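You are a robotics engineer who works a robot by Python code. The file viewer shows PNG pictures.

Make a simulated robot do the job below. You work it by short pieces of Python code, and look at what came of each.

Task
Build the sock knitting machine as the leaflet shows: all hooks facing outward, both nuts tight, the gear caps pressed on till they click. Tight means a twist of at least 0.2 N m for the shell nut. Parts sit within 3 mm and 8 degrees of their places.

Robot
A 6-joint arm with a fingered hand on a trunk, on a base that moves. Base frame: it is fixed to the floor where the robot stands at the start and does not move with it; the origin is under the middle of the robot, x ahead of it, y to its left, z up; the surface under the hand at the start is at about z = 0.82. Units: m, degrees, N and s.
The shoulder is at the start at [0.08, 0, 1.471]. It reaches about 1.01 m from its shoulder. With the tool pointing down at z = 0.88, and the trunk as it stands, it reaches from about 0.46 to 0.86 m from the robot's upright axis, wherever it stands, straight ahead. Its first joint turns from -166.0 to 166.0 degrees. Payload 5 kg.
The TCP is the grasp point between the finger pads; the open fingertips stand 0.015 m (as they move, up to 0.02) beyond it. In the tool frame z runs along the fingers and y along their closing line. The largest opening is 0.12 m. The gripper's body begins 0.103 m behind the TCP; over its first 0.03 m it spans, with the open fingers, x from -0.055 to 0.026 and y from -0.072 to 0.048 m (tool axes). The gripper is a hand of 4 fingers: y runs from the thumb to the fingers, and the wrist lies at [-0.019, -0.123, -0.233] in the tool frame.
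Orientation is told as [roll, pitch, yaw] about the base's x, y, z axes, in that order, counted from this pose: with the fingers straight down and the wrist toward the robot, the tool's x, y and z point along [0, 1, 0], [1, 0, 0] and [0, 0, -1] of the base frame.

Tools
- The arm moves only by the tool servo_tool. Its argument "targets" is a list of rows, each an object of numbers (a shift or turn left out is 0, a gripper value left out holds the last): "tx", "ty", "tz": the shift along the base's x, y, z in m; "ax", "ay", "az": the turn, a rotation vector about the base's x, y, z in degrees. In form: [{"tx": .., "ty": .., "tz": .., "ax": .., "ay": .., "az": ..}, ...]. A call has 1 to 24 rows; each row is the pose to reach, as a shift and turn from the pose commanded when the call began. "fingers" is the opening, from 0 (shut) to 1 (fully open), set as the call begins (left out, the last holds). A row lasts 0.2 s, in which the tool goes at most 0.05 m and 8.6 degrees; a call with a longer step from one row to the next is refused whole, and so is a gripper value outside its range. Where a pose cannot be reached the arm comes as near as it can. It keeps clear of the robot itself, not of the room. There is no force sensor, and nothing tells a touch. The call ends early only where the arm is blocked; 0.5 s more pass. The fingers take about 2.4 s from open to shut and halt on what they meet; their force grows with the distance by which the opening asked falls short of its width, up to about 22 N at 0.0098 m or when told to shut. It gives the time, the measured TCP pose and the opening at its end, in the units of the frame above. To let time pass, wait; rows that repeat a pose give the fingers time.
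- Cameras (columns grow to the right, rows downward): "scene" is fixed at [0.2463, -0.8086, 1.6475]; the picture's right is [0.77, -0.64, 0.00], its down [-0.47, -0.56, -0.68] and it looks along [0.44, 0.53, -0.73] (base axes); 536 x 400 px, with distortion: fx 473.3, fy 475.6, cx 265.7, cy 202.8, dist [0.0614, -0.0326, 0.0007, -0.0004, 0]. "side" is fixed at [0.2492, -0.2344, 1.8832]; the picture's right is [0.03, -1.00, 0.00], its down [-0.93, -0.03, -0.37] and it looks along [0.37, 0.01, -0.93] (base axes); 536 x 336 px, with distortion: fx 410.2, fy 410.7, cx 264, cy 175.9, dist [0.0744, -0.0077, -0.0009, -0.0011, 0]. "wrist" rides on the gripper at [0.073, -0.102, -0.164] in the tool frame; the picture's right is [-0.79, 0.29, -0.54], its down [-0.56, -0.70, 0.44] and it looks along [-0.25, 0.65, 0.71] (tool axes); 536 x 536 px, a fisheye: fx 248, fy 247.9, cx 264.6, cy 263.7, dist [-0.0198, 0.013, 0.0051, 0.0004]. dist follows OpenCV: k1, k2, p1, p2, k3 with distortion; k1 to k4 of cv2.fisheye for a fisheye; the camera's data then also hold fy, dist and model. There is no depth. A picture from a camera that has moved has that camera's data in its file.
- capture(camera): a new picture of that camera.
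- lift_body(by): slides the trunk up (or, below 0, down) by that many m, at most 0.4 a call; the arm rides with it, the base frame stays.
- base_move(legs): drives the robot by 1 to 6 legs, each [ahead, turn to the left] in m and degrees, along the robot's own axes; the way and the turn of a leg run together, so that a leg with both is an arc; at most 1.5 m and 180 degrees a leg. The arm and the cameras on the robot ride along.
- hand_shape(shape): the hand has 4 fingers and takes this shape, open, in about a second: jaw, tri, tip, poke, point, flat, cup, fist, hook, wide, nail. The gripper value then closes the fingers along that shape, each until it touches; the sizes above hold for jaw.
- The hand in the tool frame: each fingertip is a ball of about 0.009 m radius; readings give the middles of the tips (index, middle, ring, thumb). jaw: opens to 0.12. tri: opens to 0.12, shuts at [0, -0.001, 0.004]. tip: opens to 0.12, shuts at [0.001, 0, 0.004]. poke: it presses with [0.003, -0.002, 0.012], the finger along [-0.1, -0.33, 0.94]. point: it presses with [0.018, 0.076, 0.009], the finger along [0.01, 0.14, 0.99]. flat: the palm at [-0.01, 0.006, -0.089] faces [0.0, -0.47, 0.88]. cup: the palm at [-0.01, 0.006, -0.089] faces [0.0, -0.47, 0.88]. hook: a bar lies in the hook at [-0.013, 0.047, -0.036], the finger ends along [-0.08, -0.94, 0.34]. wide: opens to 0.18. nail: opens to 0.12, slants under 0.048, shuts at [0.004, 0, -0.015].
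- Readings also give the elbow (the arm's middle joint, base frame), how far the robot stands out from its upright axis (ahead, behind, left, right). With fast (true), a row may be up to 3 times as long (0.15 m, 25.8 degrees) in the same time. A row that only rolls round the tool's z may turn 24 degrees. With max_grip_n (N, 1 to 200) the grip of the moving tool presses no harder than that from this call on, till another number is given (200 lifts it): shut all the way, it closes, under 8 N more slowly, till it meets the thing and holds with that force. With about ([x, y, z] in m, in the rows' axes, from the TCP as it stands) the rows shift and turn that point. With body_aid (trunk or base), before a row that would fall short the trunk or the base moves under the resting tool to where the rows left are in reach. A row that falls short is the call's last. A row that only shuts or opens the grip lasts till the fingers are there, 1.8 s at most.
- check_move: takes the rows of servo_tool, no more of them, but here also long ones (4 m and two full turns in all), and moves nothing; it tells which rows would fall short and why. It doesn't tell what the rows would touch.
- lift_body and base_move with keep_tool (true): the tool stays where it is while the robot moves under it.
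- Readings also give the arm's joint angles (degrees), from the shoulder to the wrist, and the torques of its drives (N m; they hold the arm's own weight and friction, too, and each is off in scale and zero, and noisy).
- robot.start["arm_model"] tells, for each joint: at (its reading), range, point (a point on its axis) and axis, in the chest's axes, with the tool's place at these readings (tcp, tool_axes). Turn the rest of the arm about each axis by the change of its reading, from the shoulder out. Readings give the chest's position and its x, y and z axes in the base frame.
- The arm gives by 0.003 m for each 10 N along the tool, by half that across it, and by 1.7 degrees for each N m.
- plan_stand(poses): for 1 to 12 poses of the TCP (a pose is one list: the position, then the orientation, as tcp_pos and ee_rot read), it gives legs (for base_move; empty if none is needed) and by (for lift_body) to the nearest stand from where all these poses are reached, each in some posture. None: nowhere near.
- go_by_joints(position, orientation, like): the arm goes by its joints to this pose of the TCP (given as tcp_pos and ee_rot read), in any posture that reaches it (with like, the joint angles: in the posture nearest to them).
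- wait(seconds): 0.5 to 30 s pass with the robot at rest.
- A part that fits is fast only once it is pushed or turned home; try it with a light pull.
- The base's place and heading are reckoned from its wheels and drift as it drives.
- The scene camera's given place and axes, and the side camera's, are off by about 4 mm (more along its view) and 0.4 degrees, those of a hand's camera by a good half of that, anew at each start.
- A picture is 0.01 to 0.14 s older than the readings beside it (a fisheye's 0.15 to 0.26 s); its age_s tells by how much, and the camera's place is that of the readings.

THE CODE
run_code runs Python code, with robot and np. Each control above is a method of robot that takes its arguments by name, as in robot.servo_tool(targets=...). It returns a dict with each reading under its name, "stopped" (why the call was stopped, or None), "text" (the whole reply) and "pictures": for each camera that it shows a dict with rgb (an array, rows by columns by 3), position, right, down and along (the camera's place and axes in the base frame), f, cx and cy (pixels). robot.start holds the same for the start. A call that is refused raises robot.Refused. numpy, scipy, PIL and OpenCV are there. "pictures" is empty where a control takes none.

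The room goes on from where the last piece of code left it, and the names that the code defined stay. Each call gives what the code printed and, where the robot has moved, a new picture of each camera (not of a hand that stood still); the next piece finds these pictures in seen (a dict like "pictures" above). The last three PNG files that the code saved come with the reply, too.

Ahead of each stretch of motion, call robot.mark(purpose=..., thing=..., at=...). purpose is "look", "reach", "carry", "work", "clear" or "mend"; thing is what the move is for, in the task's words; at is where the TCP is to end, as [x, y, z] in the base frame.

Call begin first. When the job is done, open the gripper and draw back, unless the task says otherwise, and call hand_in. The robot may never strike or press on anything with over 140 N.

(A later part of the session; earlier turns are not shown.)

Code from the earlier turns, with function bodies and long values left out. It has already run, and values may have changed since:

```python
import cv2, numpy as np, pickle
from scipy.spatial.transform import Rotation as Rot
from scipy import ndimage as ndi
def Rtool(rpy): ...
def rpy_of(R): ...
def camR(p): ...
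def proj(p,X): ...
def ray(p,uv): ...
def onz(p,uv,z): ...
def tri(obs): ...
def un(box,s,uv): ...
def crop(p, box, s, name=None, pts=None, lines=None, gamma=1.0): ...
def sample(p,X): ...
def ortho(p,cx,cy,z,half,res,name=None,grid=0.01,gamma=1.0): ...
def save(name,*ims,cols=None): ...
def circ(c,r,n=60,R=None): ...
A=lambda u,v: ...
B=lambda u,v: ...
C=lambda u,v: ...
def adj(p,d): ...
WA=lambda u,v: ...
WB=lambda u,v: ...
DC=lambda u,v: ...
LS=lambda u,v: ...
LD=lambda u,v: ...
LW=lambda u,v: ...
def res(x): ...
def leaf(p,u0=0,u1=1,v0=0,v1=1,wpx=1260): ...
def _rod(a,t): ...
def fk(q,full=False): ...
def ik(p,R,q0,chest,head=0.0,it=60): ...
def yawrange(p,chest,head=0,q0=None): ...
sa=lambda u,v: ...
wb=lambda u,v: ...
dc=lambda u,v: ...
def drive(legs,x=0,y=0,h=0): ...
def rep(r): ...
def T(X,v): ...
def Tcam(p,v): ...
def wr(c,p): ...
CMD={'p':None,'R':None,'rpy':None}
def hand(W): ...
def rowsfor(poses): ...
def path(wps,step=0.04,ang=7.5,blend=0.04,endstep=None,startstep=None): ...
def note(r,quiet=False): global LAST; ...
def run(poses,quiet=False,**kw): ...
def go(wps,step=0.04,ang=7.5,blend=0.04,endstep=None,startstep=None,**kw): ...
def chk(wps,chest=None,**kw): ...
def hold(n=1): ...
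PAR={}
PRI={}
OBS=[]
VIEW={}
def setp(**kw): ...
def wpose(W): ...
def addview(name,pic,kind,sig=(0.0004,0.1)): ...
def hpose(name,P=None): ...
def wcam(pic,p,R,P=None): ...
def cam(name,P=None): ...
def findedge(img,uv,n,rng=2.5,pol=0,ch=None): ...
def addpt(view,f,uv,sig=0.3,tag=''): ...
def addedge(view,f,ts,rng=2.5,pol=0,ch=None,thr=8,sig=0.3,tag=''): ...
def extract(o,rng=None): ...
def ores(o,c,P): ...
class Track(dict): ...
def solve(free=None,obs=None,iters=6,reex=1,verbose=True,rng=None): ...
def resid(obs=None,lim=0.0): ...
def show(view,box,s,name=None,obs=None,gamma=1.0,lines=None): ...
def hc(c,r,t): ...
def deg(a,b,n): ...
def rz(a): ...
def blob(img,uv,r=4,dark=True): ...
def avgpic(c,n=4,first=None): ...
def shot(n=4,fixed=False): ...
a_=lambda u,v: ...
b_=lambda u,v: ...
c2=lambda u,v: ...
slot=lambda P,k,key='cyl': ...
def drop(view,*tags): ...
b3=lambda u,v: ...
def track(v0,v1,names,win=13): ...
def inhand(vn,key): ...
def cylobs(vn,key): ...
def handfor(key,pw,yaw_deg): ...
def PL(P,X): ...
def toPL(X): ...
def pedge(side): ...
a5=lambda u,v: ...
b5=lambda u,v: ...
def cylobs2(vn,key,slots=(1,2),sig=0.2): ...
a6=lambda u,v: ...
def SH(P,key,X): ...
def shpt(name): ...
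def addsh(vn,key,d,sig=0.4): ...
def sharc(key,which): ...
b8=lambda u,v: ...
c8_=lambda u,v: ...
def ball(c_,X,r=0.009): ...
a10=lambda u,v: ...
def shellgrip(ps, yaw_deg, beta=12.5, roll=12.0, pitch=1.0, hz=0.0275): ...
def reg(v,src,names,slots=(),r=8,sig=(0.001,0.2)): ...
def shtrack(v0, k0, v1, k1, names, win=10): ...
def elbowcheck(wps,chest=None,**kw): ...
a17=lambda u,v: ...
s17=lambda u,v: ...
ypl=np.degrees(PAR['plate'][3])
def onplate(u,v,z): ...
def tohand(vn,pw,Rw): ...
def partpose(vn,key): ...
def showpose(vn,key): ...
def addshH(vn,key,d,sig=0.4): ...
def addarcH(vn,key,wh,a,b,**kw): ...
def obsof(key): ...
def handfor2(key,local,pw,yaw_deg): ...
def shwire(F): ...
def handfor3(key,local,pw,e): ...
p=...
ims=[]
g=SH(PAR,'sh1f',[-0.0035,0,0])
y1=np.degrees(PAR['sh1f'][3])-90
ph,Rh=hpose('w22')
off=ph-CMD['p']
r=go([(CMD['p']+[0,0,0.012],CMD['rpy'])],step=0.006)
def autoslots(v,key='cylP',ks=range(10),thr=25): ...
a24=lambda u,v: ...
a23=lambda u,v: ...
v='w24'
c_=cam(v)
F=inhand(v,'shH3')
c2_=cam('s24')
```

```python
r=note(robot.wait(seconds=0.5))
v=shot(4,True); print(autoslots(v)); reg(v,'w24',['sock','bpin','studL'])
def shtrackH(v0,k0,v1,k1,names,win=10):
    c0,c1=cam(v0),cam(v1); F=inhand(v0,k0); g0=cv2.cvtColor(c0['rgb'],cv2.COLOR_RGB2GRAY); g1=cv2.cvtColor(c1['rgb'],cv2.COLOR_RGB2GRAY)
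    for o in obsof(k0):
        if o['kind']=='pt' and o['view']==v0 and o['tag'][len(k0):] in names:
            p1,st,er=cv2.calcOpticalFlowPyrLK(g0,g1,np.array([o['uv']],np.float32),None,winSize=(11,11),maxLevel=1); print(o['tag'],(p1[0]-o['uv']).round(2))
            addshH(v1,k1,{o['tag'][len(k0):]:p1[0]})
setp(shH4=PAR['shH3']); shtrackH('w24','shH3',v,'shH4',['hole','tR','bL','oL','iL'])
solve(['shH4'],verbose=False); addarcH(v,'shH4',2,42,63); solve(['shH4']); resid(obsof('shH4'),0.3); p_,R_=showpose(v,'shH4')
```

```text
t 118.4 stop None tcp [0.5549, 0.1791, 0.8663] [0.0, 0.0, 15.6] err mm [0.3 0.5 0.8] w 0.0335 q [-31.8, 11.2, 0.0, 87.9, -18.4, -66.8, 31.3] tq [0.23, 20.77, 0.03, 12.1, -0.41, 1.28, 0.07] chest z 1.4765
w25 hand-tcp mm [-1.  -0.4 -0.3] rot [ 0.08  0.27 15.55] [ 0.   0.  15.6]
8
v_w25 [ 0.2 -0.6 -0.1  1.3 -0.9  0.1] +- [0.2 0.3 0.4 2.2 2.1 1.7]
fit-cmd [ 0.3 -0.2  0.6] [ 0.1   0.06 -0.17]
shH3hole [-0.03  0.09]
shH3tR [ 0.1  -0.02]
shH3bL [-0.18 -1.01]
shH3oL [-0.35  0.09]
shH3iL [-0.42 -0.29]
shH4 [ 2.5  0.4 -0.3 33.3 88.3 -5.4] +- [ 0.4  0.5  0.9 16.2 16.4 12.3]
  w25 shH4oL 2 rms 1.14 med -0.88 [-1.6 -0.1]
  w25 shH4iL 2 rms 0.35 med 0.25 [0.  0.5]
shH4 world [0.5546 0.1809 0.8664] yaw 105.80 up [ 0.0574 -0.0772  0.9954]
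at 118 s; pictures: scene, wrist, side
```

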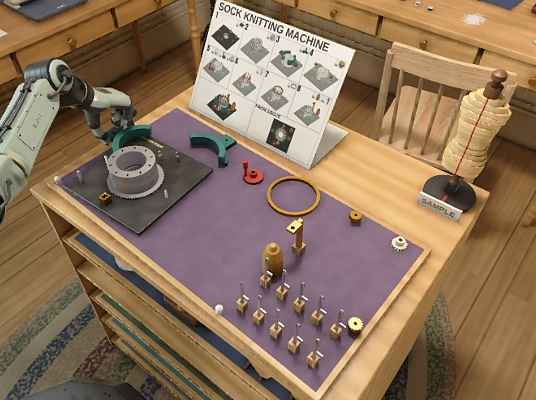

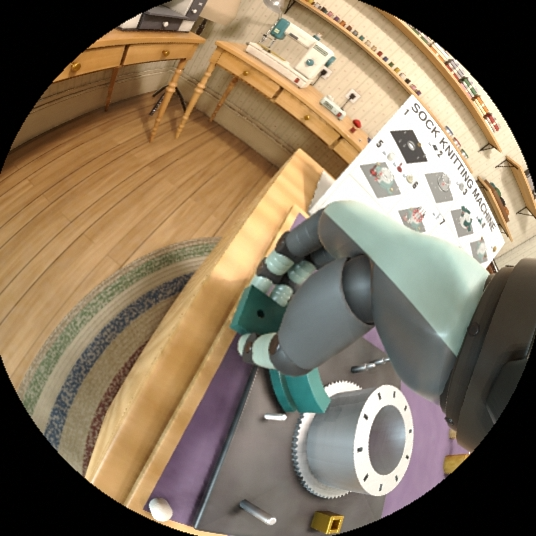

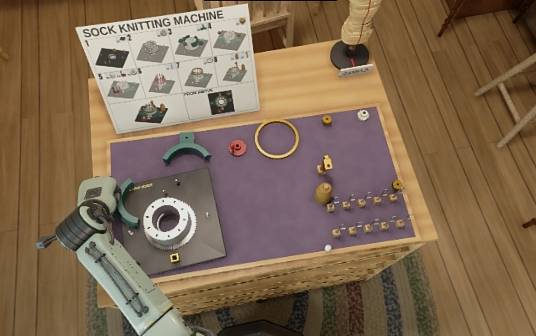

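```python
for vn in VIEW:
    if VIEW[vn]['kind']=='W' and vn not in('w25','w0','w13','w15','w21','w8'): PRI['v_'+vn]=(np.zeros(6),np.array([.0013,.0013,.002]+[np.radians(.25)]*3))
def sshot(n=4,fixed=True):
    note(robot.wait(seconds=0.5),quiet=True); return shot(n,fixed)
def addarcS(vs,vn,key,wh,a,b,**kw):
    F=inhand(vn,key); return addedge(vs,lambda P,t:F(P,hc([-P['shd'][0],0,P['shd'][3]],P['shd'][wh],t)),deg(a,b,20),tag=key+'arc%d'%wh,**{**dict(rng=1.5,thr=3,sig=0.25),**kw})
drop('w25','shH4bL','shH4oL')
addarcS('s25','w25','shH4',1,-60,45,pol=1); addarcS('s25','w25','shH4',2,-62,-25)
F=inhand('w25','shH4')
addedge('w25',lambda P,t:F(P,np.stack([t,-P['tab'][0]+0*t,0*t],-1)),np.linspace(-0.012,0.014,12),rng=1.5,thr=3,tag='shH4side')
solve(['shH4']); resid(obsof('shH4')); p_,R_=showpose('w25','shH4')
save('a.png',show('w25',(200,240,340,430),4,gamma=.7,obs=obsof('shH4')),show('s25',(95,105,175,170),8,gamma=.7,obs=obsof('shH4')))
```

```text
shH4 [  3.4  -0.4  -1.9  14.3  98.  -23.4] +- [ 0.3  0.5  0.6  3.3 12.8  6.7]
  w25 shH4hole 2 rms 0.10 med 0.03 [-0.1  0.1]
  w25 shH4tR 2 rms 0.74 med -0.52 [ 0. -1.]
  w25 shH4iL 2 rms 0.28 med 0.22 [0.1 0.4]
  w25 shH4arc2 20 rms 0.12 med 0.03 
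  s25 shH4arc1 20 rms 0.15 med 0.02 
  s25 shH4arc2 20 rms 0.24 med -0.03 
  w25 shH4side 12 rms 0.12 med -0.01 
shH4 world [0.5536 0.1816 0.868 ] yaw 106.88 up [ 0.0426 -0.0913  0.9949]
at 118 s; pictures: a.png
```

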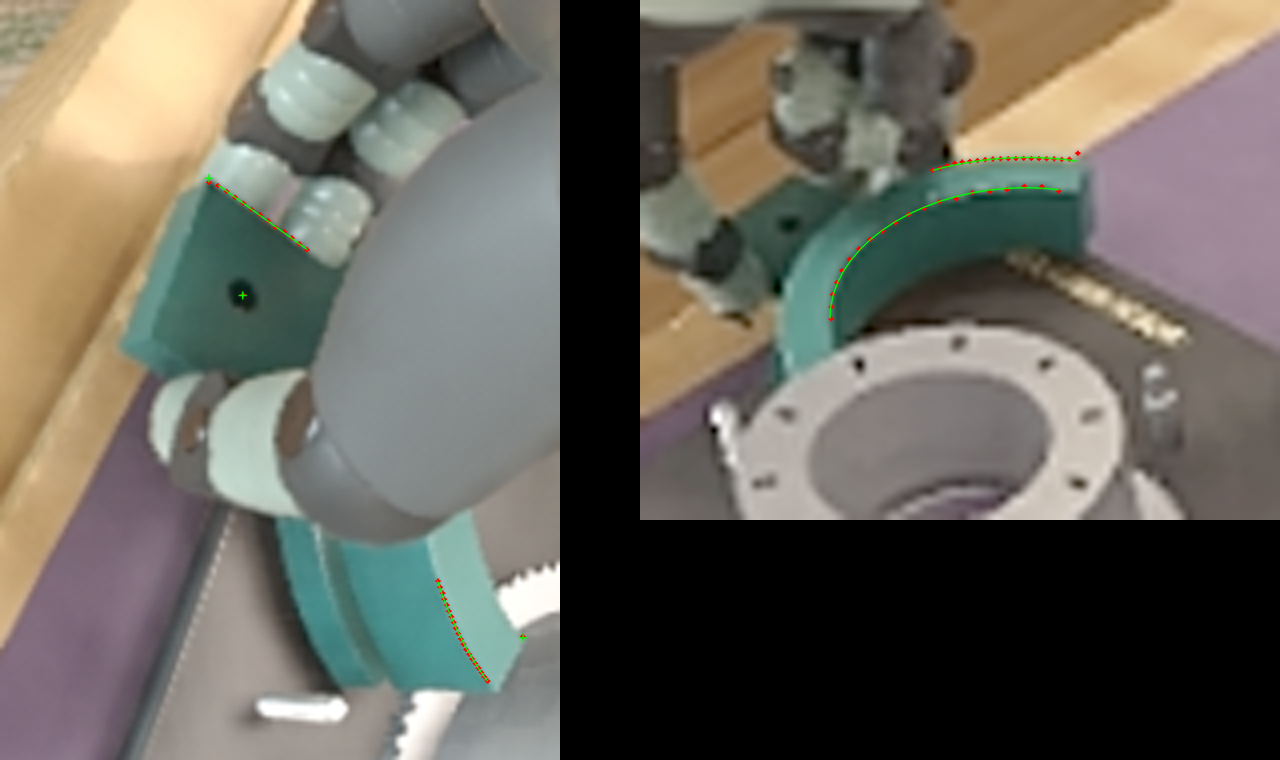

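```python
def shellpose(key,stud,zb,du=0,dv=0,extra=0.0):
    d=PAR[stud][:2]-PAR['cylP'][:2]; a=np.arctan2(d[1],d[0]); Rs=rz(a)
    v_=PAR[key]; Rl=Rot.from_rotvec(v_[3:]).as_matrix()@np.diag([1,-1,-1.]); R=Rs@Rot.from_euler('y',extra,degrees=True).as_matrix()@Rl.T
    pw=np.r_[PAR[stud][:2],zb]+Rs@[dv,0,0]+rz(PAR['plate'][3])@[du,0,0]
    return pw-R@(v_[:3]+Rl@[0,0,-0.0097]), rpy_of(R)
off=np.array([0.0003,-0.0002,0.0006])
W1_=shellpose('shH4','studL',0.879,0.068,0.051,1.0); W2_=shellpose('shH4','studL',0.879,0.0,0.042,1.5); W3_=shellpose('shH4','studL',0.8725,0,0.0012,1.5)
wps=[(a-off,b) for a,b in (W1_,W2_,W3_)]; print(wps)
if chk(wps,blend=[0.01,0.014],step=0.022):
    r=go(wps,blend=[0.01,0.014],step=0.022,endstep=0.004); v=sshot(); print(autoslots(v)); reg(v,'w25',['sock','bpin'],sig=(0.0007,0.15))
    setp(shH5=PAR['shH4']); shtrackH('w25','shH4',v,'shH5',['hole','tR','iL']); PRI['shH5']=(PAR['shH4'].copy(),np.array([.001,.001,.001,.02,.05,.02]))
    solve(['shH5'],verbose=False); addarcH(v,'shH5',2,42,63); F5=inhand(v,'shH5')
    addedge(v,lambda P,t:F5(P,np.stack([t,-P['tab'][0]+0*t,0*t],-1)),np.linspace(-0.012,0.014,12),rng=1.5,thr=3,tag='shH5side')
    solve(['shH5']); resid(obsof('shH5')); p_,R_=showpose(v,'shH5')
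    c_=cam(v); c2_=cam('s'+v[1:])
    save('a.png',crop(c_,(200,240,340,430),4,gamma=.7,lines=[proj(c_,l) for l in shwire(F5)]),crop(c2_,(85,125,165,190),8,gamma=.7,lines=[proj(c2_,l) for l in shwire(F5)]))
    print('hole bottom - stud',(F5(PAR,np.array([0,0,-0.0097]))-PAR['studL'])*1e3)
```

```text
[(array([0.5505, 0.1789, 0.8866]), array([-6.6041, -0.9037, 13.5246])), (array([0.4871, 0.1525, 0.8866]), array([-7.104 , -0.9148, 13.5325])), (array([0.4975, 0.1131, 0.8801]), array([-7.104 , -0.9148, 13.5325]))]
rows 8 max ik err 0.0 qmin [-40.   1.   0.  88. -28. -77.  33.] qmax [-34.  12.   0. 102. -22. -69.  36.] max dq 4.5
t 120.4 stop None tcp [0.4964, 0.1131, 0.8813] [-7.4, -1.0, 13.4] err mm [-1.1  0.   1.2] w 0.0336 q [-35.6, 1.1, 0.0, 102.5, -26.7, -75.6, 32.7] tq [-0.12, 15.51, -0.38, 11.52, -0.71, 1.01, 0.01] chest z 1.4765
  TEXT: ["joints allow a turn about the tool's z of: [80.0, -150.0]"]
w26 hand-tcp mm [ 0.5 -0.5 -1.7] rot [-7.46 -0.84 13.43] [-7.5 -0.9 13.4]
3
v_w26 [ 0.8 -0.2 -0.3  2.1  0.4 -1.5] +- [0.3 0.4 0.4 2.2 2.4 1.9]
  w26 bpin 2 rms 0.56 med 0.20 [ 0.7 -0.3]
fit-cmd [-0.2  0.1  0.5] [-0.26  0.04 -0.21]
shH4hole [-0.34 -0.12]
shH4tR [ -6.3 -48.3]
shH4iL [18.78 14.61]
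shH5 [  3.7  -0.4  -2.1  15.1 113.9 -14.3] +- [ 0.4  0.6  0.8 15.8 24.5 17.1]
  w26 shH5hole 2 rms 0.02 med -0.00 [ 0. -0.]
  w26 shH5tR 2 rms 33.43 med 26.63 [ 6.4 46.8]
  w26 shH5iL 2 rms 17.21 med -16.88 [-20.2 -13.5]
  w26 shH5side 12 rms 0.50 med -0.03 
shH5 world [0.4959 0.1169 0.8822] yaw 104.08 up [-0.0028  0.0144  0.9999]
hole bottom - stud [-0.9861  1.9242  3.9106]
at 121 s; pictures: scene, wrist, side, a.png
```

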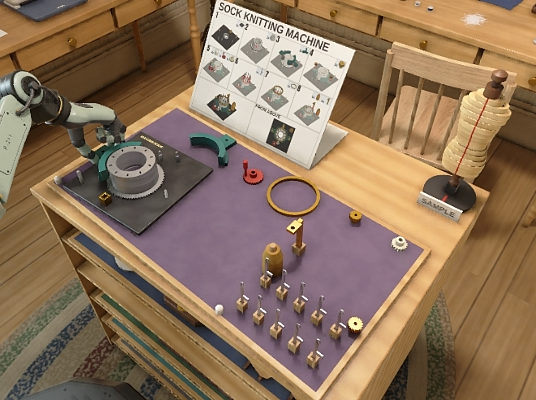

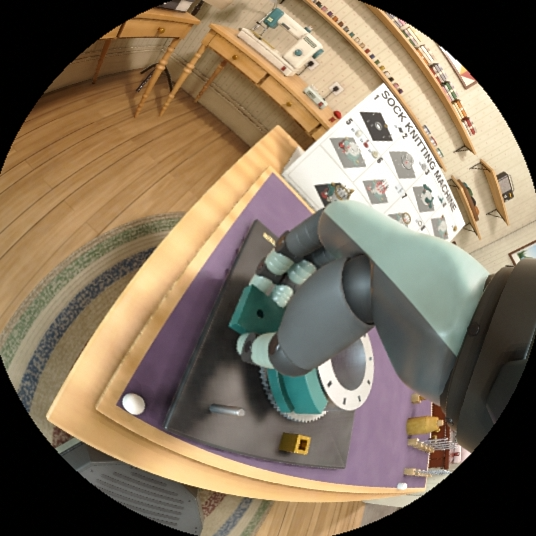

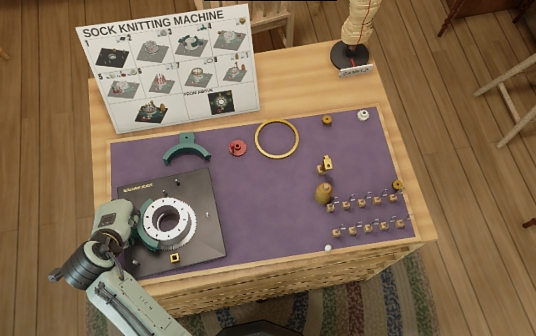

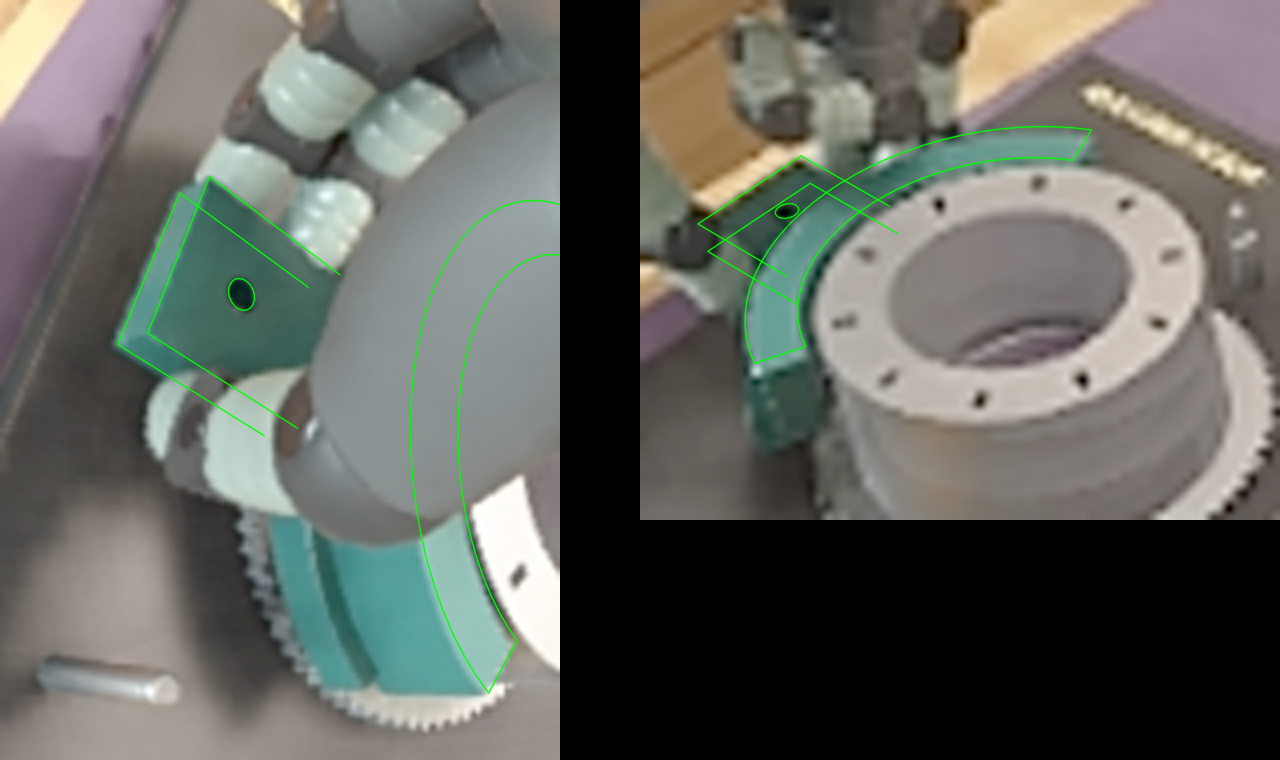

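```python
drop('w26','shH5tR','shH5iL')
addshH('w26','shH5',dict(tR=a23(208,179),iL=a23(517,641),oL=a23(491,694)),0.5)
addarcH('w26','shH5',2,42,63,rng=1.5,thr=2); addarcS('s26','w26','shH5',2,-62,-25); addarcS('s26','w26','shH5',2,30,60)
addedge('w26',lambda P,t:hc(P['cylP'],P['cyld'][0],t),deg(140,260,25),tag='out',rng=2); addedge('w26',lambda P,t:hc(P['cylP'],P['cyld'][1],t),deg(150,260,25),tag='bore',rng=2)
solve(['shH5','v_w26']); resid([o for o in OBS if o['view'] in('w26','s26')],0.25); p_,R_=showpose('w26','shH5')
d=F5(PAR,np.array([0,0,-0.0097]))-PAR['studL']; print('hole bottom - stud',d*1e3)
if np.linalg.norm(d[:2])<0.003:
    p0=CMD['p']-np.r_[d[:2],0]; e=CMD['rpy']+[0.3,0,0.5]
    r=go([(p0-[0,0,0.001],e),(p0-[0,0,0.012],e)],step=0.004,blend=0.001,endstep=0.003); v=sshot()
    print(autoslots(v)); reg(v,'w26',['sock','bpin'],sig=(0.0007,0.15)); c_=cam(v); F5=inhand(v,'shH5'); c2_=cam('s'+v[1:])
    save('a.png',crop(c_,(200,240,340,430),4,gamma=.7,lines=[proj(c_,l) for l in shwire(F5)]),crop(c2_,(85,125,165,190),8,gamma=.7,lines=[proj(c2_,l) for l in shwire(F5)]))
```

```text
shH5 [  3.5  -0.3  -1.7  13.  127.3  -4.8] +- [0.3 0.4 0.5 3.3 9.8 4.9]
v_w26 [ 0.9 -0.6 -0.6  2.1  0.8 -2.2] +- [0.2 0.3 0.3 1.9 2.2 1.7]
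  w26 slot6 2 rms 0.31 med -0.20 [ 0.  -0.4]
  w26 sock 2 rms 0.25 med -0.14 [-0.4  0.1]
  w26 bpin 2 rms 0.49 med 0.03 [ 0.5 -0.5]
  w26 shH5tR 2 rms 0.67 med 0.01 [ 0.7 -0.7]
  w26 shH5iL 2 rms 1.22 med -0.51 [-1.6  0.6]
  w26 shH5oL 2 rms 1.64 med -1.01 [-2.3  0.3]
  s26 shH5arc2 19 rms 0.56 med 0.05 
shH5 world [0.4962 0.1163 0.8816] yaw 103.52 up [-0.0019  0.0007  1.    ]
hole bottom - stud [-0.6987  1.4248  3.2902]
t 122.2 stop None tcp [0.4986, 0.1128, 0.8692] [-6.8, -1.0, 14.0] err mm [0.4 1.2 1.1] w 0.0332 q [-35.0, 0.6, 0.0, 101.1, -26.2, -73.0, 32.8] tq [0.23, 15.55, -0.33, 12.51, -0.69, 1.13, 0.05] chest z 1.4765
  TEXT: ["joints allow a turn about the tool's z of: [90.0, -160.0]"]
w27 hand-tcp mm [-1.  -0.3 -1. ] rot [-6.85 -0.98 14.01] [-6.8 -1.  14. ]
3
v_w27 [ 0.2 -0.6 -0.2  1.8  0.6 -1.2] +- [0.3 0.3 0.4 2.2 2.4 1.8]
fit-cmd [0.4 0.6 1.1] [ 0.08 -0.07 -0.1 ]
at 123 s; pictures: scene, wrist, side, a.png
```

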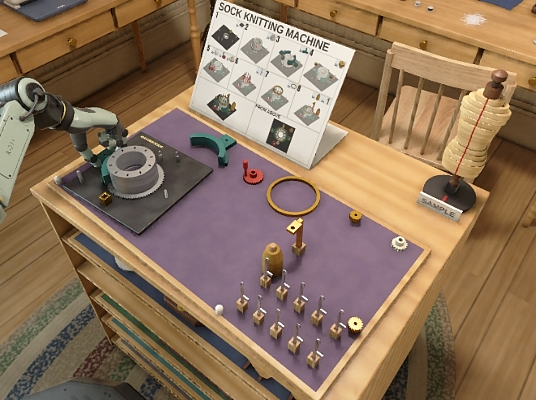

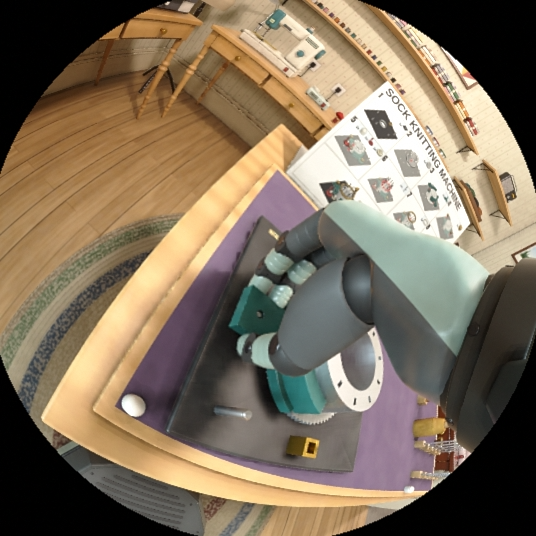

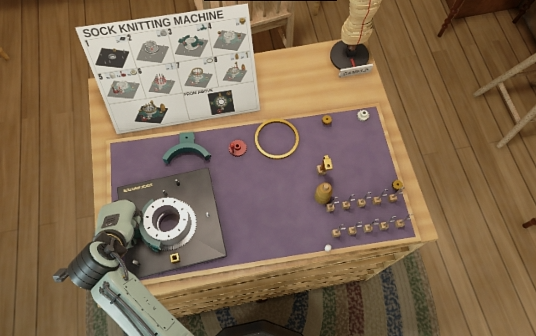

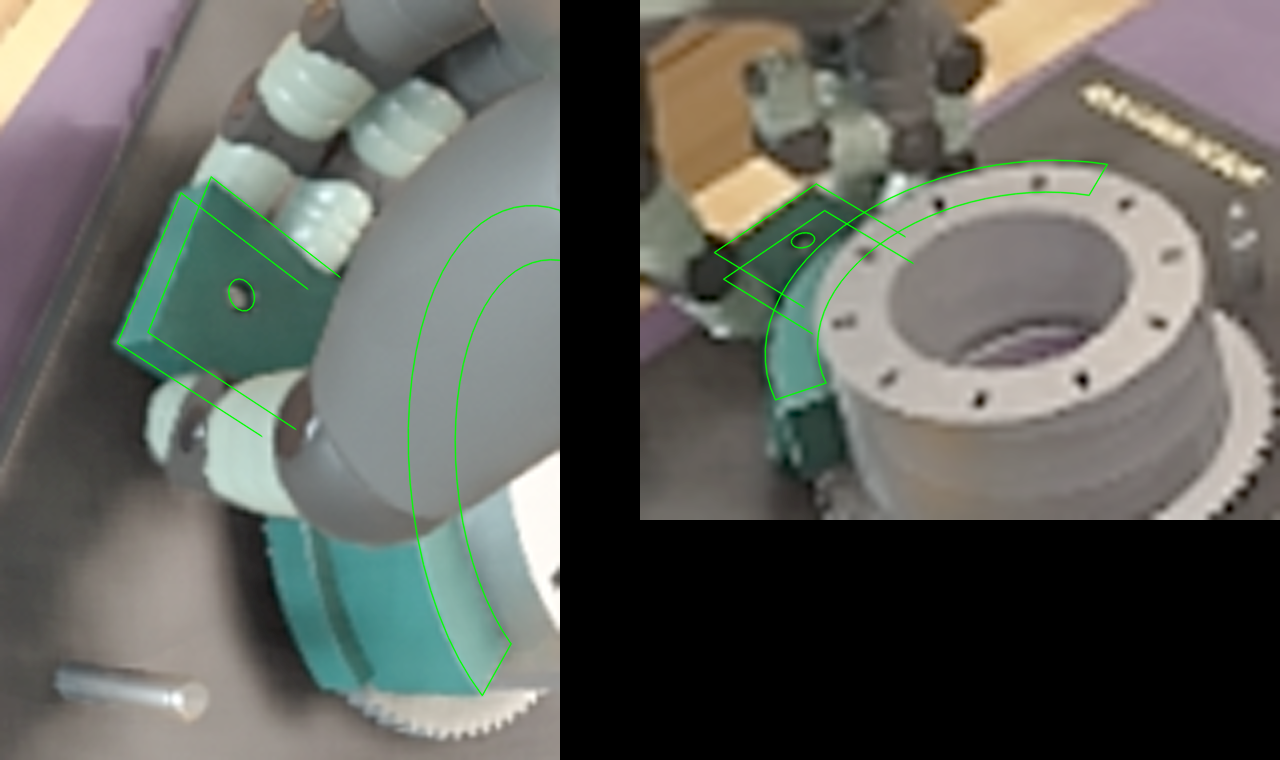

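```python
r=go([(CMD['p']-[0,0,0.0085],CMD['rpy']+[2.0,0,0])],step=0.004)
robot.mark(purpose='clear',thing='left shell',at=[0.498,0.113,0.93])
r=run(hold(2),fingers=0.44); v=sshot()
print(autoslots(v)); reg(v,'w27',['sock','bpin'],sig=(0.0007,0.15)); c_=cam(v); c2_=cam('s'+v[1:])
setp(shL=np.r_[PAR['studL'][:2],0.8555,np.radians(104.8),0,0]); FL=lambda P,X:SH(P,'shL',X)
save('a.png',crop(c_,(200,240,340,430),4,gamma=.7,lines=[proj(c_,l) for l in shwire(FL)]),crop(c2_,(85,125,165,190),8,gamma=.7,lines=[proj(c2_,l) for l in shwire(FL)]))
```

```text
t 123.8 stop None tcp [0.4995, 0.1126, 0.8615] [-4.8, -0.9, 14.0] err mm [1.3 1.  1.9] w 0.0333 q [-34.0, 0.1, 0.0, 100.4, -24.5, -70.8, 33.2] tq [0.56, 14.28, -0.27, 11.68, -0.44, 1.37, 0.0] chest z 1.4765
  TEXT: ["joints allow a turn about the tool's z of: [90.0, -170.0]"]
t 125.4 stop None tcp [0.4994, 0.1126, 0.8615] [-4.9, -0.9, 14.0] err mm [1.2 1.  1.9] w 0.0531 q [-34.0, 0.1, 0.0, 100.4, -24.5, -70.9, 33.1] tq [0.68, 13.67, -0.45, 11.02, -0.41, 0.86, 0.07] chest z 1.4765
  TEXT: ["joints allow a turn about the tool's z of: [90.0, -170.0]"]
w28 hand-tcp mm [-0.1 -0.4 -0.1] rot [-5.03 -0.86 14.1 ] [-4.9 -0.9 14. ]
3
v_w28 [-0.6 -0.4 -0.6  0.8 -0.3 -1.7] +- [0.2 0.3 0.4 2.1 2.4 1.8]
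fit-cmd [0.5 0.5 1.3] [-0.12  0.   -0.08]
at 126 s; pictures: scene, wrist, side, a.png
```

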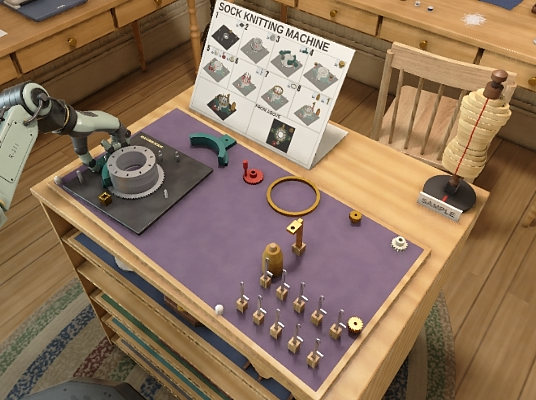

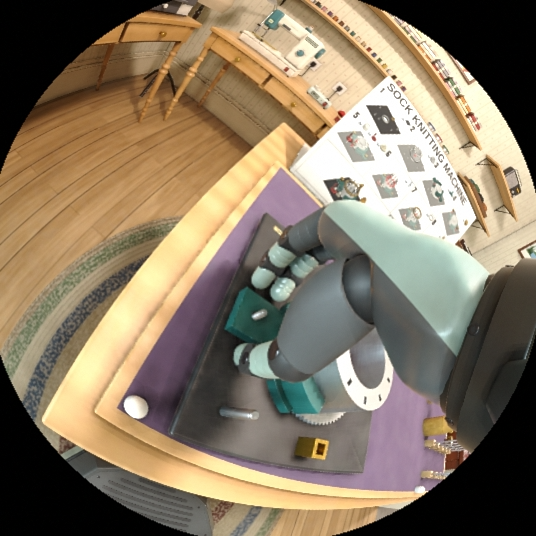

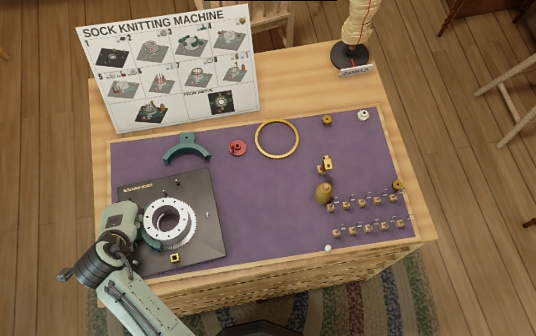

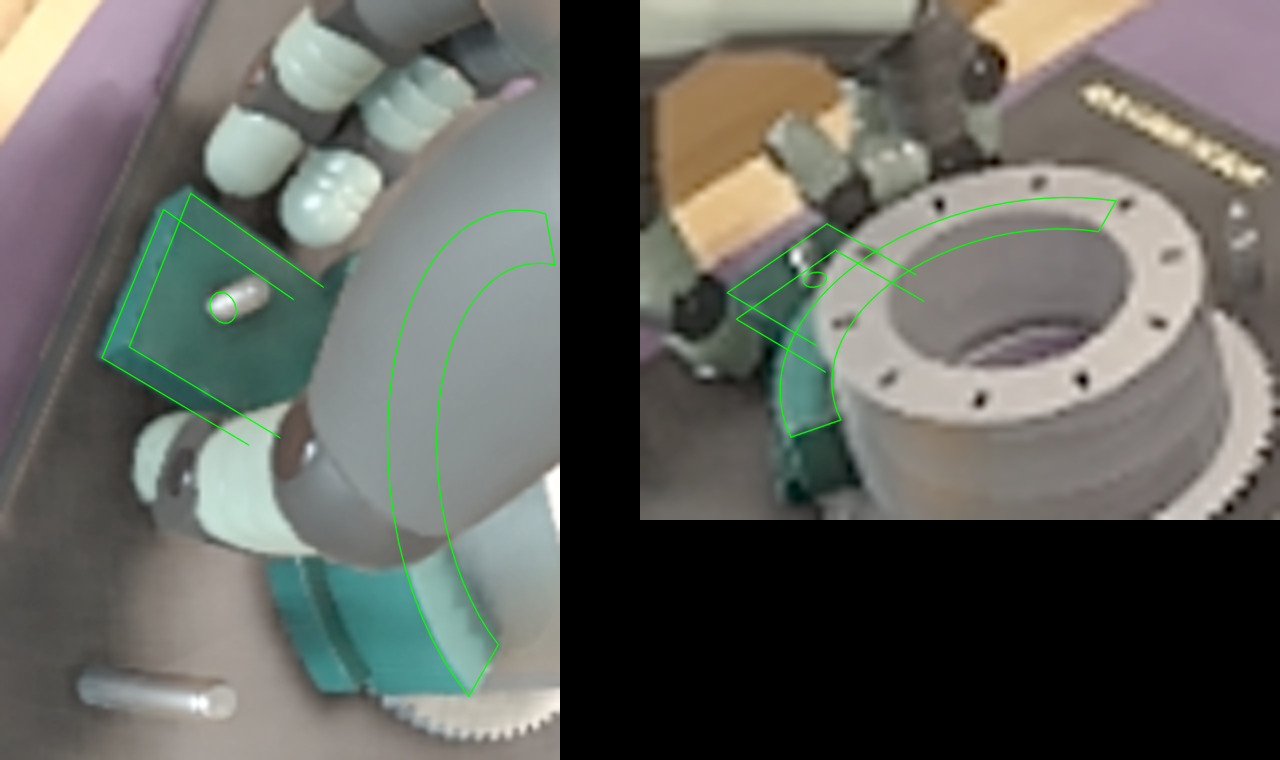

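```python
CMD['p']=CMD['p']+[0.0003,0.0003,0.001]
solve(verbose=('mount','sh2','cylP','studR','cam'),reex=0)
wall2=SH(PAR,'sh2',[-0.0986+0.0622,0,0]); y2=np.degrees(PAR['sh2'][3]); print(wall2,y2)
robot.mark(purpose='reach',thing='right shell',at=[wall2[0],wall2[1],0.863])
wps=[(np.r_[CMD['p'][:2]+[-0.001,0.004],0.945],(0,0,13)),(np.r_[wall2[:2],0.93],(0,0,y2)),(np.r_[wall2[:2],0.863],(0,0,y2))]
if chk(wps,blend=[0.025,0.035]):
    ps_=path(wps,blend=[0.025,0.035],endstep=0.005)
    r=run(ps_,fingers=0.42); v=sshot(); c_=cam(v); ph,Rh=hpose(v)
    crop(c_,(170,220,350,430),5,'a.png',gamma=.7,lines=[ball(c_,ph+Rh@t) for t in np.array(r['fingertips'])]+[proj(c_,l) for l in shwire(lambda P,X:SH(P,'sh2',X))])
```

```text
camD [-1.7  2.2 -3.4 -0.2  1.3 -1.8] +- [2.4 2.8 1.4 2.5 2.1 1.2]
camS [-8.4  1.8  3.1  5.1 -3.5  6.2] +- [2.  1.8 1.6 1.6 1.7 1.4]
cylP [ 522.1   19.3  904.6 -366.1] +- [0.3 0.4 0.5 1.7]
mount [ 1.3  0.3 -0.7  2.3 -0.6 -2.1] +- [0.4 0.4 0.6 1.3 1.3 1.2]
sh2 [777.5   4.  844.  122.8   0.8   1.8] +- [0.5 0.5 0.6 2.4 2.6 2.7]
sh2hole [777.6   4.1 844. ] +- [0.5 0.4 0.7]
studR [547.9 -76.2 868.9] +- [0.6 0.6 1.3]
[ 0.7414 -0.0005  0.844 ] 7.038675879045593
rows 12 max ik err 0.0 qmin [-34.   0.   0.  71. -23. -82.  12.] qmax [ -5.  22.   0. 112.  -7. -57.  32.] max dq 7.4
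t 129.0 stop None tcp [0.7404, 0.0004, 0.8628] [0.1, -0.1, 6.9] err mm [-1.   0.9 -0.2] w 0.0503 q [-4.8, 22.1, 0.0, 71.4, -7.5, -57.0, 12.7] tq [-0.67, 23.3, -0.27, 11.39, -0.07, 1.23, 0.13] chest z 1.4765
  TEXT: ["joints allow a turn about the tool's z of: [70.0, -80.0]"]
w29 hand-tcp mm [-0.3 -1.   0.4] rot [ 0.07 -0.17  6.97] [ 0.1 -0.2  6.9]
at 129 s; pictures: scene, wrist, side, a.png
```

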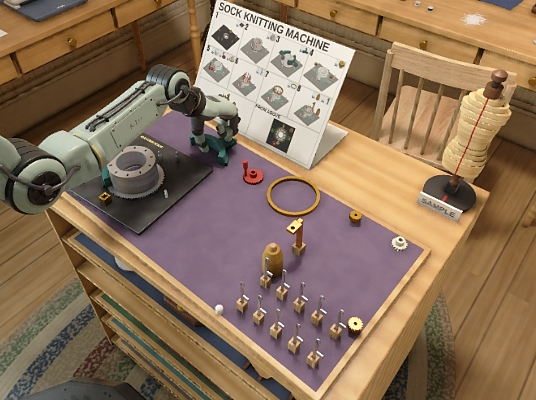

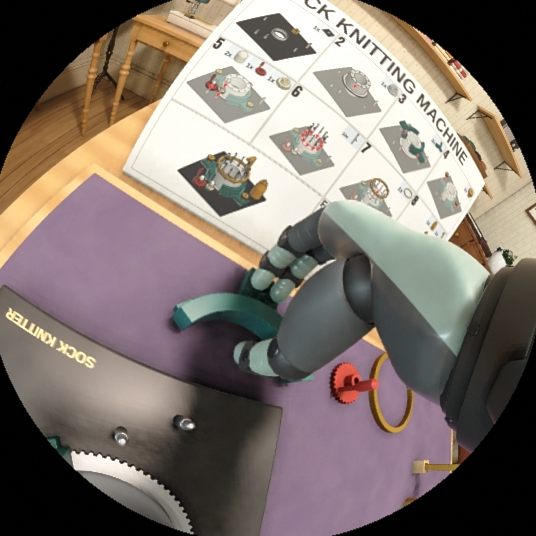

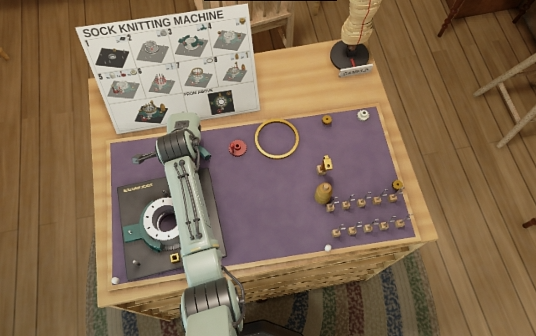

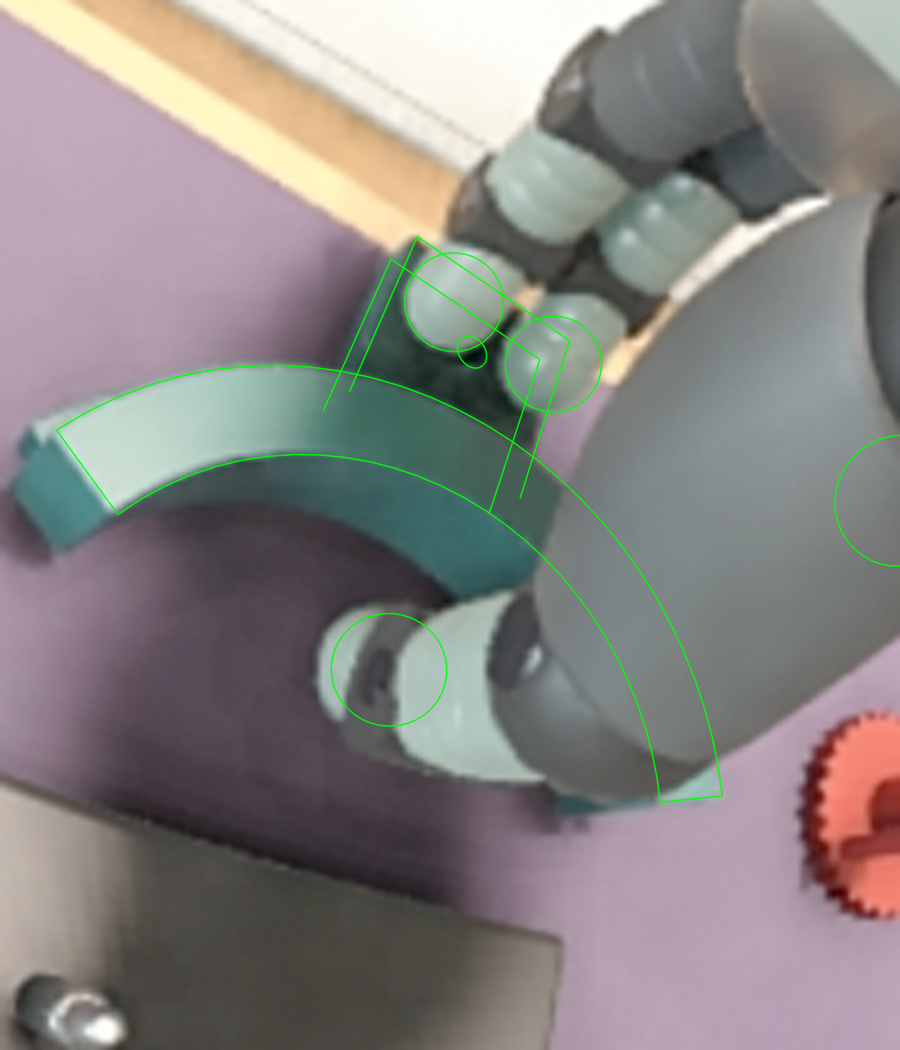

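```python
v='w29'; reg(v,'w18',[]); 
r=run(hold(5),fingers=0.0); print(r['fingertips'])
setp(shH6=tohand('w29',PAR['sh2'][:3],rz(PAR['sh2'][3])))
p,e=handfor2('shH6',np.array([-0.0986,0,-0.0097]),onplate(0.076,-0.0495,0.846),ypl-90); print(p,e)
robot.mark(purpose='carry',thing='right shell',at=list(p))
wps=[(np.r_[CMD['p'][:2]+[-0.005,0],0.92],(0,0,3)),(p+[0,0,0.05],e),(p+[0,0,0.016],e)]
if chk(wps,blend=[0.015,0.012]):
    r=go(wps,blend=[0.015,0.012],step=0.03); v=sshot(); print(autoslots(v)); c_=cam(v); F=inhand(v,'shH6'); c2_=cam('s'+v[1:])
    save('a.png',crop(c_,(170,240,340,430),4,gamma=.7,lines=[proj(c_,l) for l in shwire(F)]),crop(c2_,(140,130,230,220),7,gamma=.7,lines=[proj(c2_,l) for l in shwire(F)]))
    save('b.png',leaf(cam('w29'),0,1,0,1,1200))
```

```text
Traceback (most recent call last):
  File "code66", line 2, in <module>
    v='w29'; reg(v,'w18',[]);
             ~~~^^^^^^^^^^^^
  File "code42", line 7, in reg
    solve(['v_'+v]); resid([o for o in OBS if o['view']==v],0.45)
    ~~~~~^^^^^^^^^^
ValueError: zero-size array to reduction operation maximum which has no identity
at 129 s; pictures: none, as the robot has not moved
```

```python
v='w29'; PRI['v_w29']=(np.zeros(6),np.array([.0007]*3+[np.radians(.15)]*3))
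r=run(hold(5),fingers=0.0); print(r['fingertips'])
setp(shH6=tohand('w29',PAR['sh2'][:3],rz(PAR['sh2'][3])))
p,e=handfor2('shH6',np.array([-0.0986,0,-0.0097]),onplate(0.076,-0.0495,0.846),ypl-90); print(p,e)
robot.mark(purpose='carry',thing='right shell',at=list(p))
wps=[(np.r_[CMD['p'][:2]+[-0.005,0],0.92],(0,0,3)),(p+[0,0,0.05],e),(p+[0,0,0.016],e)]
if chk(wps,blend=[0.015,0.012]):
    r=go(wps,blend=[0.015,0.012],step=0.03); v=sshot(); print(autoslots(v)); c_=cam(v); F=inhand(v,'shH6'); c2_=cam('s'+v[1:])
    save('a.png',crop(c_,(170,240,340,430),4,gamma=.7,lines=[proj(c_,l) for l in shwire(F)]),crop(c2_,(140,130,230,220),7,gamma=.7,lines=[proj(c2_,l) for l in shwire(F)]))
    save('b.png',leaf(cam('w29'),0,1,0,1,1200))
```

```text
t 132.4 stop None tcp [0.74, 0.0005, 0.8626] [0.1, -0.2, 7.0] err mm [-1.4  1.  -0.4] w 0.0069 q [-4.9, 22.0, 0.0, 71.5, -7.6, -56.9, 12.7] tq [0.33, 24.21, -0.3, 11.24, 0.05, 1.24, 0.1] chest z 1.4765
  TEXT: ["joints allow a turn about the tool's z of: [70.0, -80.0]"]
[[0.0104, 0.0134, 0.0046], [-0.0111, 0.0129, 0.0046], [-0.0335, -0.0073, -0.0751], [0.0008, -0.0124, 0.0026]]
[ 0.6256 -0.0671  0.8746] [  0.0874  -0.1862 -74.9307]
rows 15 max ik err 0.0 qmin [ -15.   18.    0.   74.  -39. -108.   14.] qmax [ -5.  22.   0.  87.  -8. -60.  95.] max dq 8.2
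t 135.7 stop None tcp [0.6258, -0.0666, 0.891] [0.1, -0.2, -75.0] err mm [0.2 0.5 0.4] w 0.0075 q [-15.1, 20.4, 0.0, 78.7, -37.7, -105.0, 94.7] tq [0.55, 21.92, -0.24, 10.76, -1.03, -0.03, 0.09] chest z 1.4747
  TEXT: ["joints allow a turn about the tool's z of: [20.0, -260.0]"]
w30 hand-tcp mm [ 0.4 -0.5 -0.6] rot [  0.05  -0.14 -74.81] [  0.1  -0.2 -74.9]
10
at 136 s; pictures: scene, wrist, side, a.png, b.png
```

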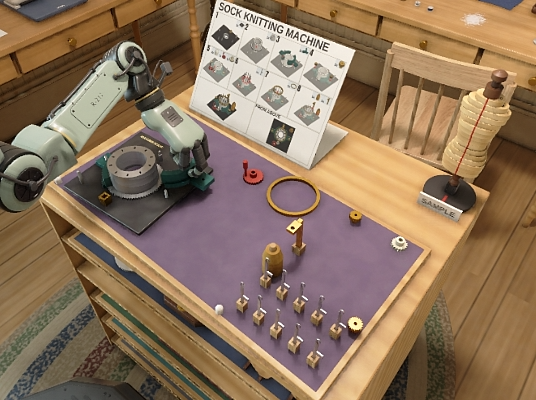

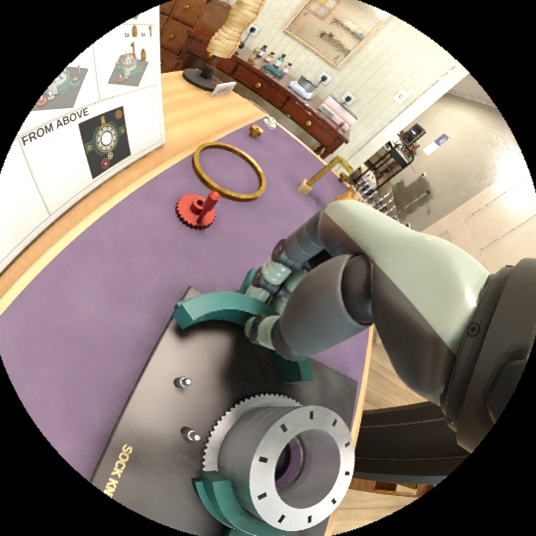

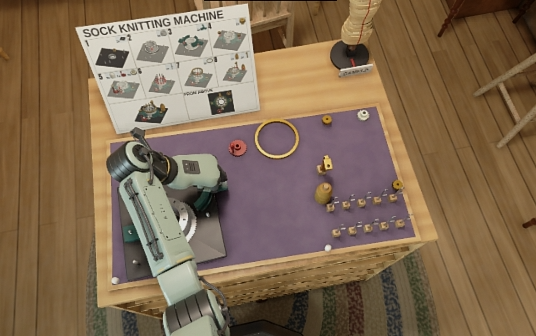

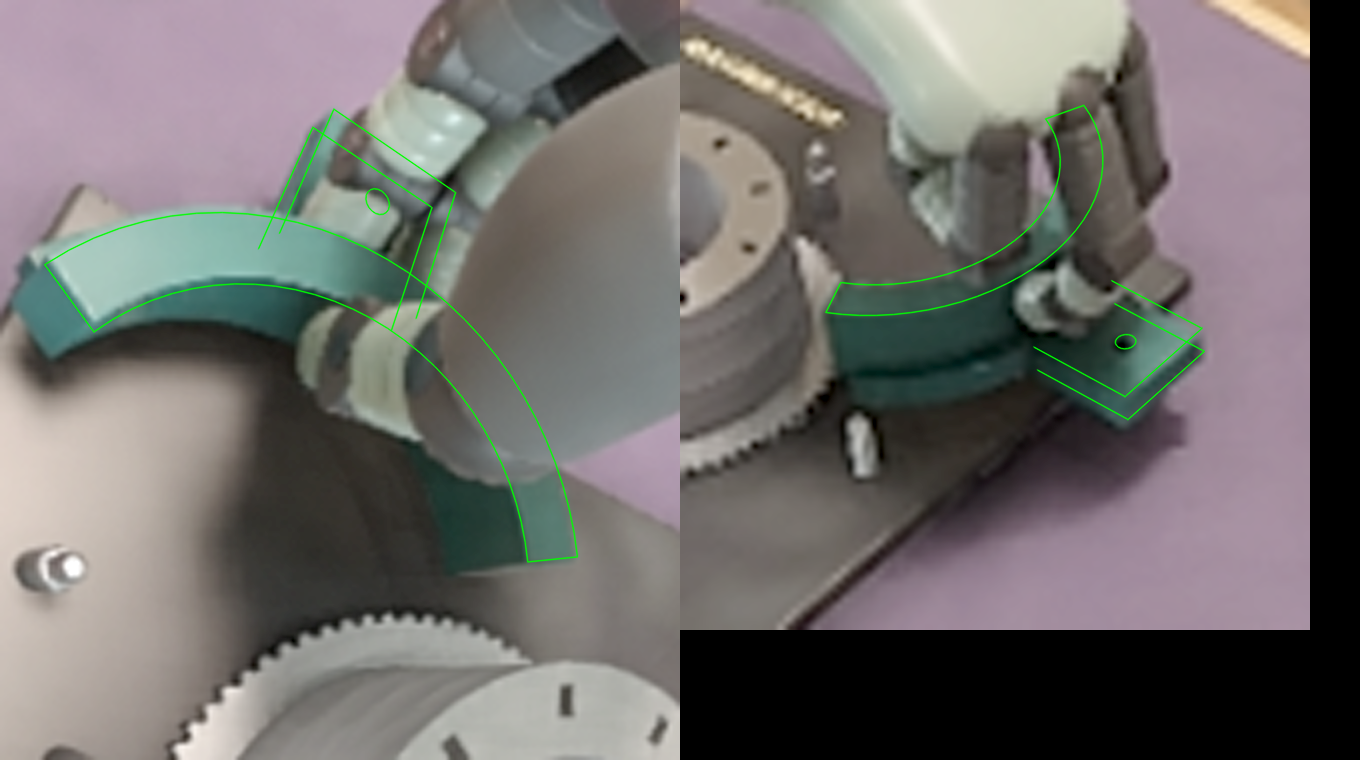

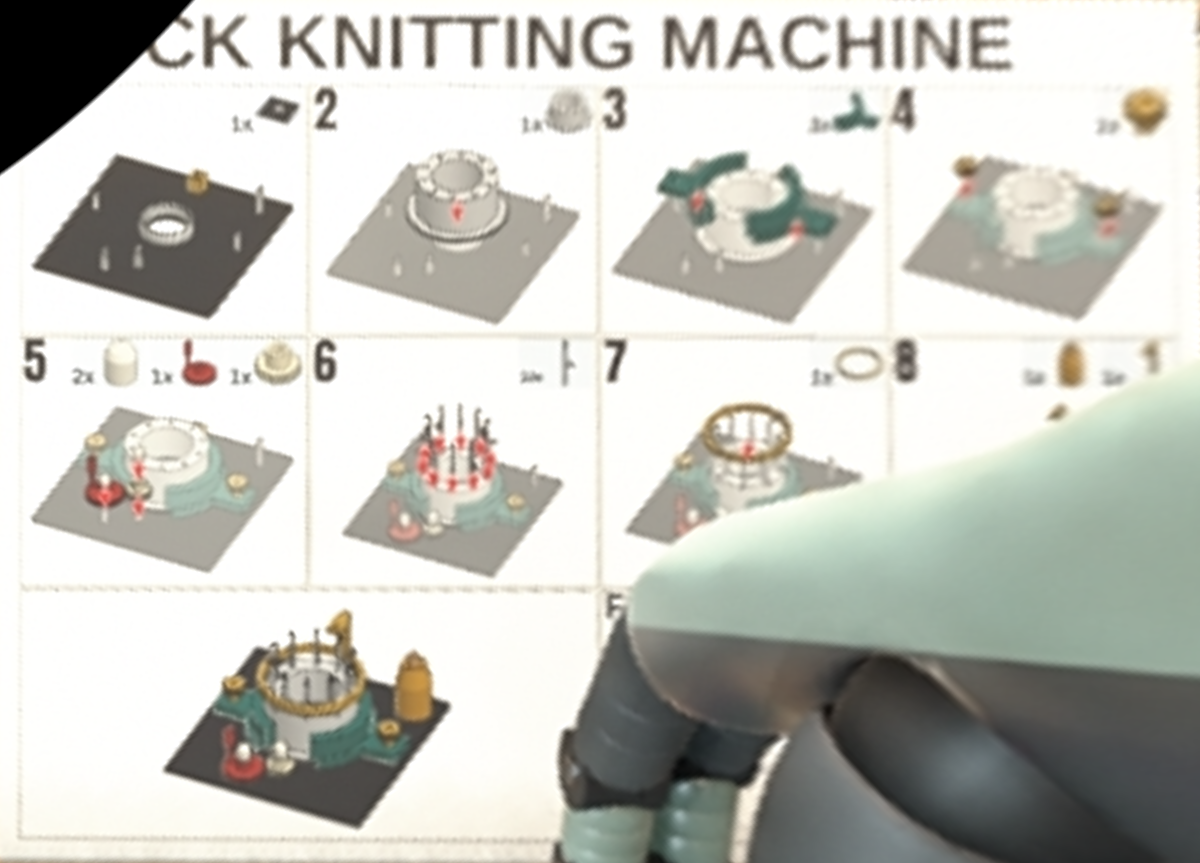

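```python
reg('w30','w29',['pin1','pin2'],sig=(0.0007,0.15))
save('b.png',leaf(cam('w30'),0.5,1,0.35,1,900))
r=go([(CMD['p']-[0,0,0.0165],CMD['rpy'])],step=0.006)
r=run(hold(2),fingers=0.26)
g=onplate(0.076,-0.0495-0.0986+0.0035,0.885); y1=ypl
robot.mark(purpose='reach',thing='right shell (its tab)',at=[g[0],g[1],0.854])
wps=[(np.r_[CMD['p'][:2],0.925],(0,0,-72)),(np.r_[g[:2],0.925],(0,0,y1-10)),(g,(0,0,y1))]
if chk(wps,blend=[0.012,0.015]):
    r=go(wps,blend=[0.012,0.015],fingers=0.47); v=sshot()
    setp(sh2b=np.r_[onplate(0.076,-0.0495-0.0986,0.8557),np.radians(ypl-90),0,0]); PRI['sh2b']=(PAR['sh2b'].copy(),np.array([.05,.05,.0007,.5,.004,.004]))
    c_=cam(v); c2_=cam('s'+v[1:]); FL=lambda P,X:SH(P,'sh2b',X)
    save('a.png',crop(c_,(130,220,330,440),4,gamma=.7,lines=[proj(c_,l) for l in shwire(FL)]),crop(c2_,(150,140,230,220),7,gamma=.7,lines=[proj(c2_,l) for l in shwire(FL)]))
```

```text
lost pin1 0.68994224
lost pin2 0.38478038
v_w30 [-0.8 -0.2  0.  -1.3 -0.3 -0.6] +- [0.3 0.2 0.4 2.1 2.  1.6]
fit-cmd [-0.7  0.2  0.6] [-0.02 -0.06  0.04]
t 137.6 stop None tcp [0.6252, -0.0666, 0.8761] [0.0, -0.3, -74.9] err mm [-0.4  0.5  2. ] w 0.0078 q [-15.1, 20.4, 0.0, 76.1, -37.4, -102.8, 96.2] tq [-0.01, 20.95, -0.43, 8.25, -0.66, 0.13, 0.09] chest z 1.4763
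  TEXT: ["joints allow a turn about the tool's z of: [40.0, -260.0]"]
t 139.2 stop None tcp [0.6254, -0.0671, 0.8742] [-0.1, -0.3, -75.0] err mm [-0.2  0.   0.1] w 0.031 q [-15.1, 20.3, 0.0, 76.0, -37.3, -102.7, 96.3] tq [0.43, 21.38, -0.38, 9.49, -0.84, -0.09, 0.02] chest z 1.4763
  TEXT: ["joints allow a turn about the tool's z of: [40.0, -260.0]"]
rows 15 max ik err 0.0 qmin [ -15.    4.    0.   79.  -38. -107.   -9.] qmax [  7.  20.   0. 106.   6. -67.  94.] max dq 9.6
t 142.6 stop None tcp [0.633, -0.0992, 0.8851] [-0.2, -0.1, 15.2] err mm [-0.4  1.   0.1] w 0.0532 q [6.5, 4.2, 0.0, 99.9, 5.6, -67.4, -9.5] tq [0.65, 15.88, -0.28, 10.92, 0.41, 1.22, 0.02] chest z 1.4763
  TEXT: ["joints allow a turn about the tool's z of: [120.0, -160.0]"]
w31 hand-tcp mm [ 0.1 -2.8 -1.1] rot [-0.29 -0.04 15.01] [-0.2 -0.1 15.1]
at 143 s; pictures: scene, wrist, side, b.png, a.png
```

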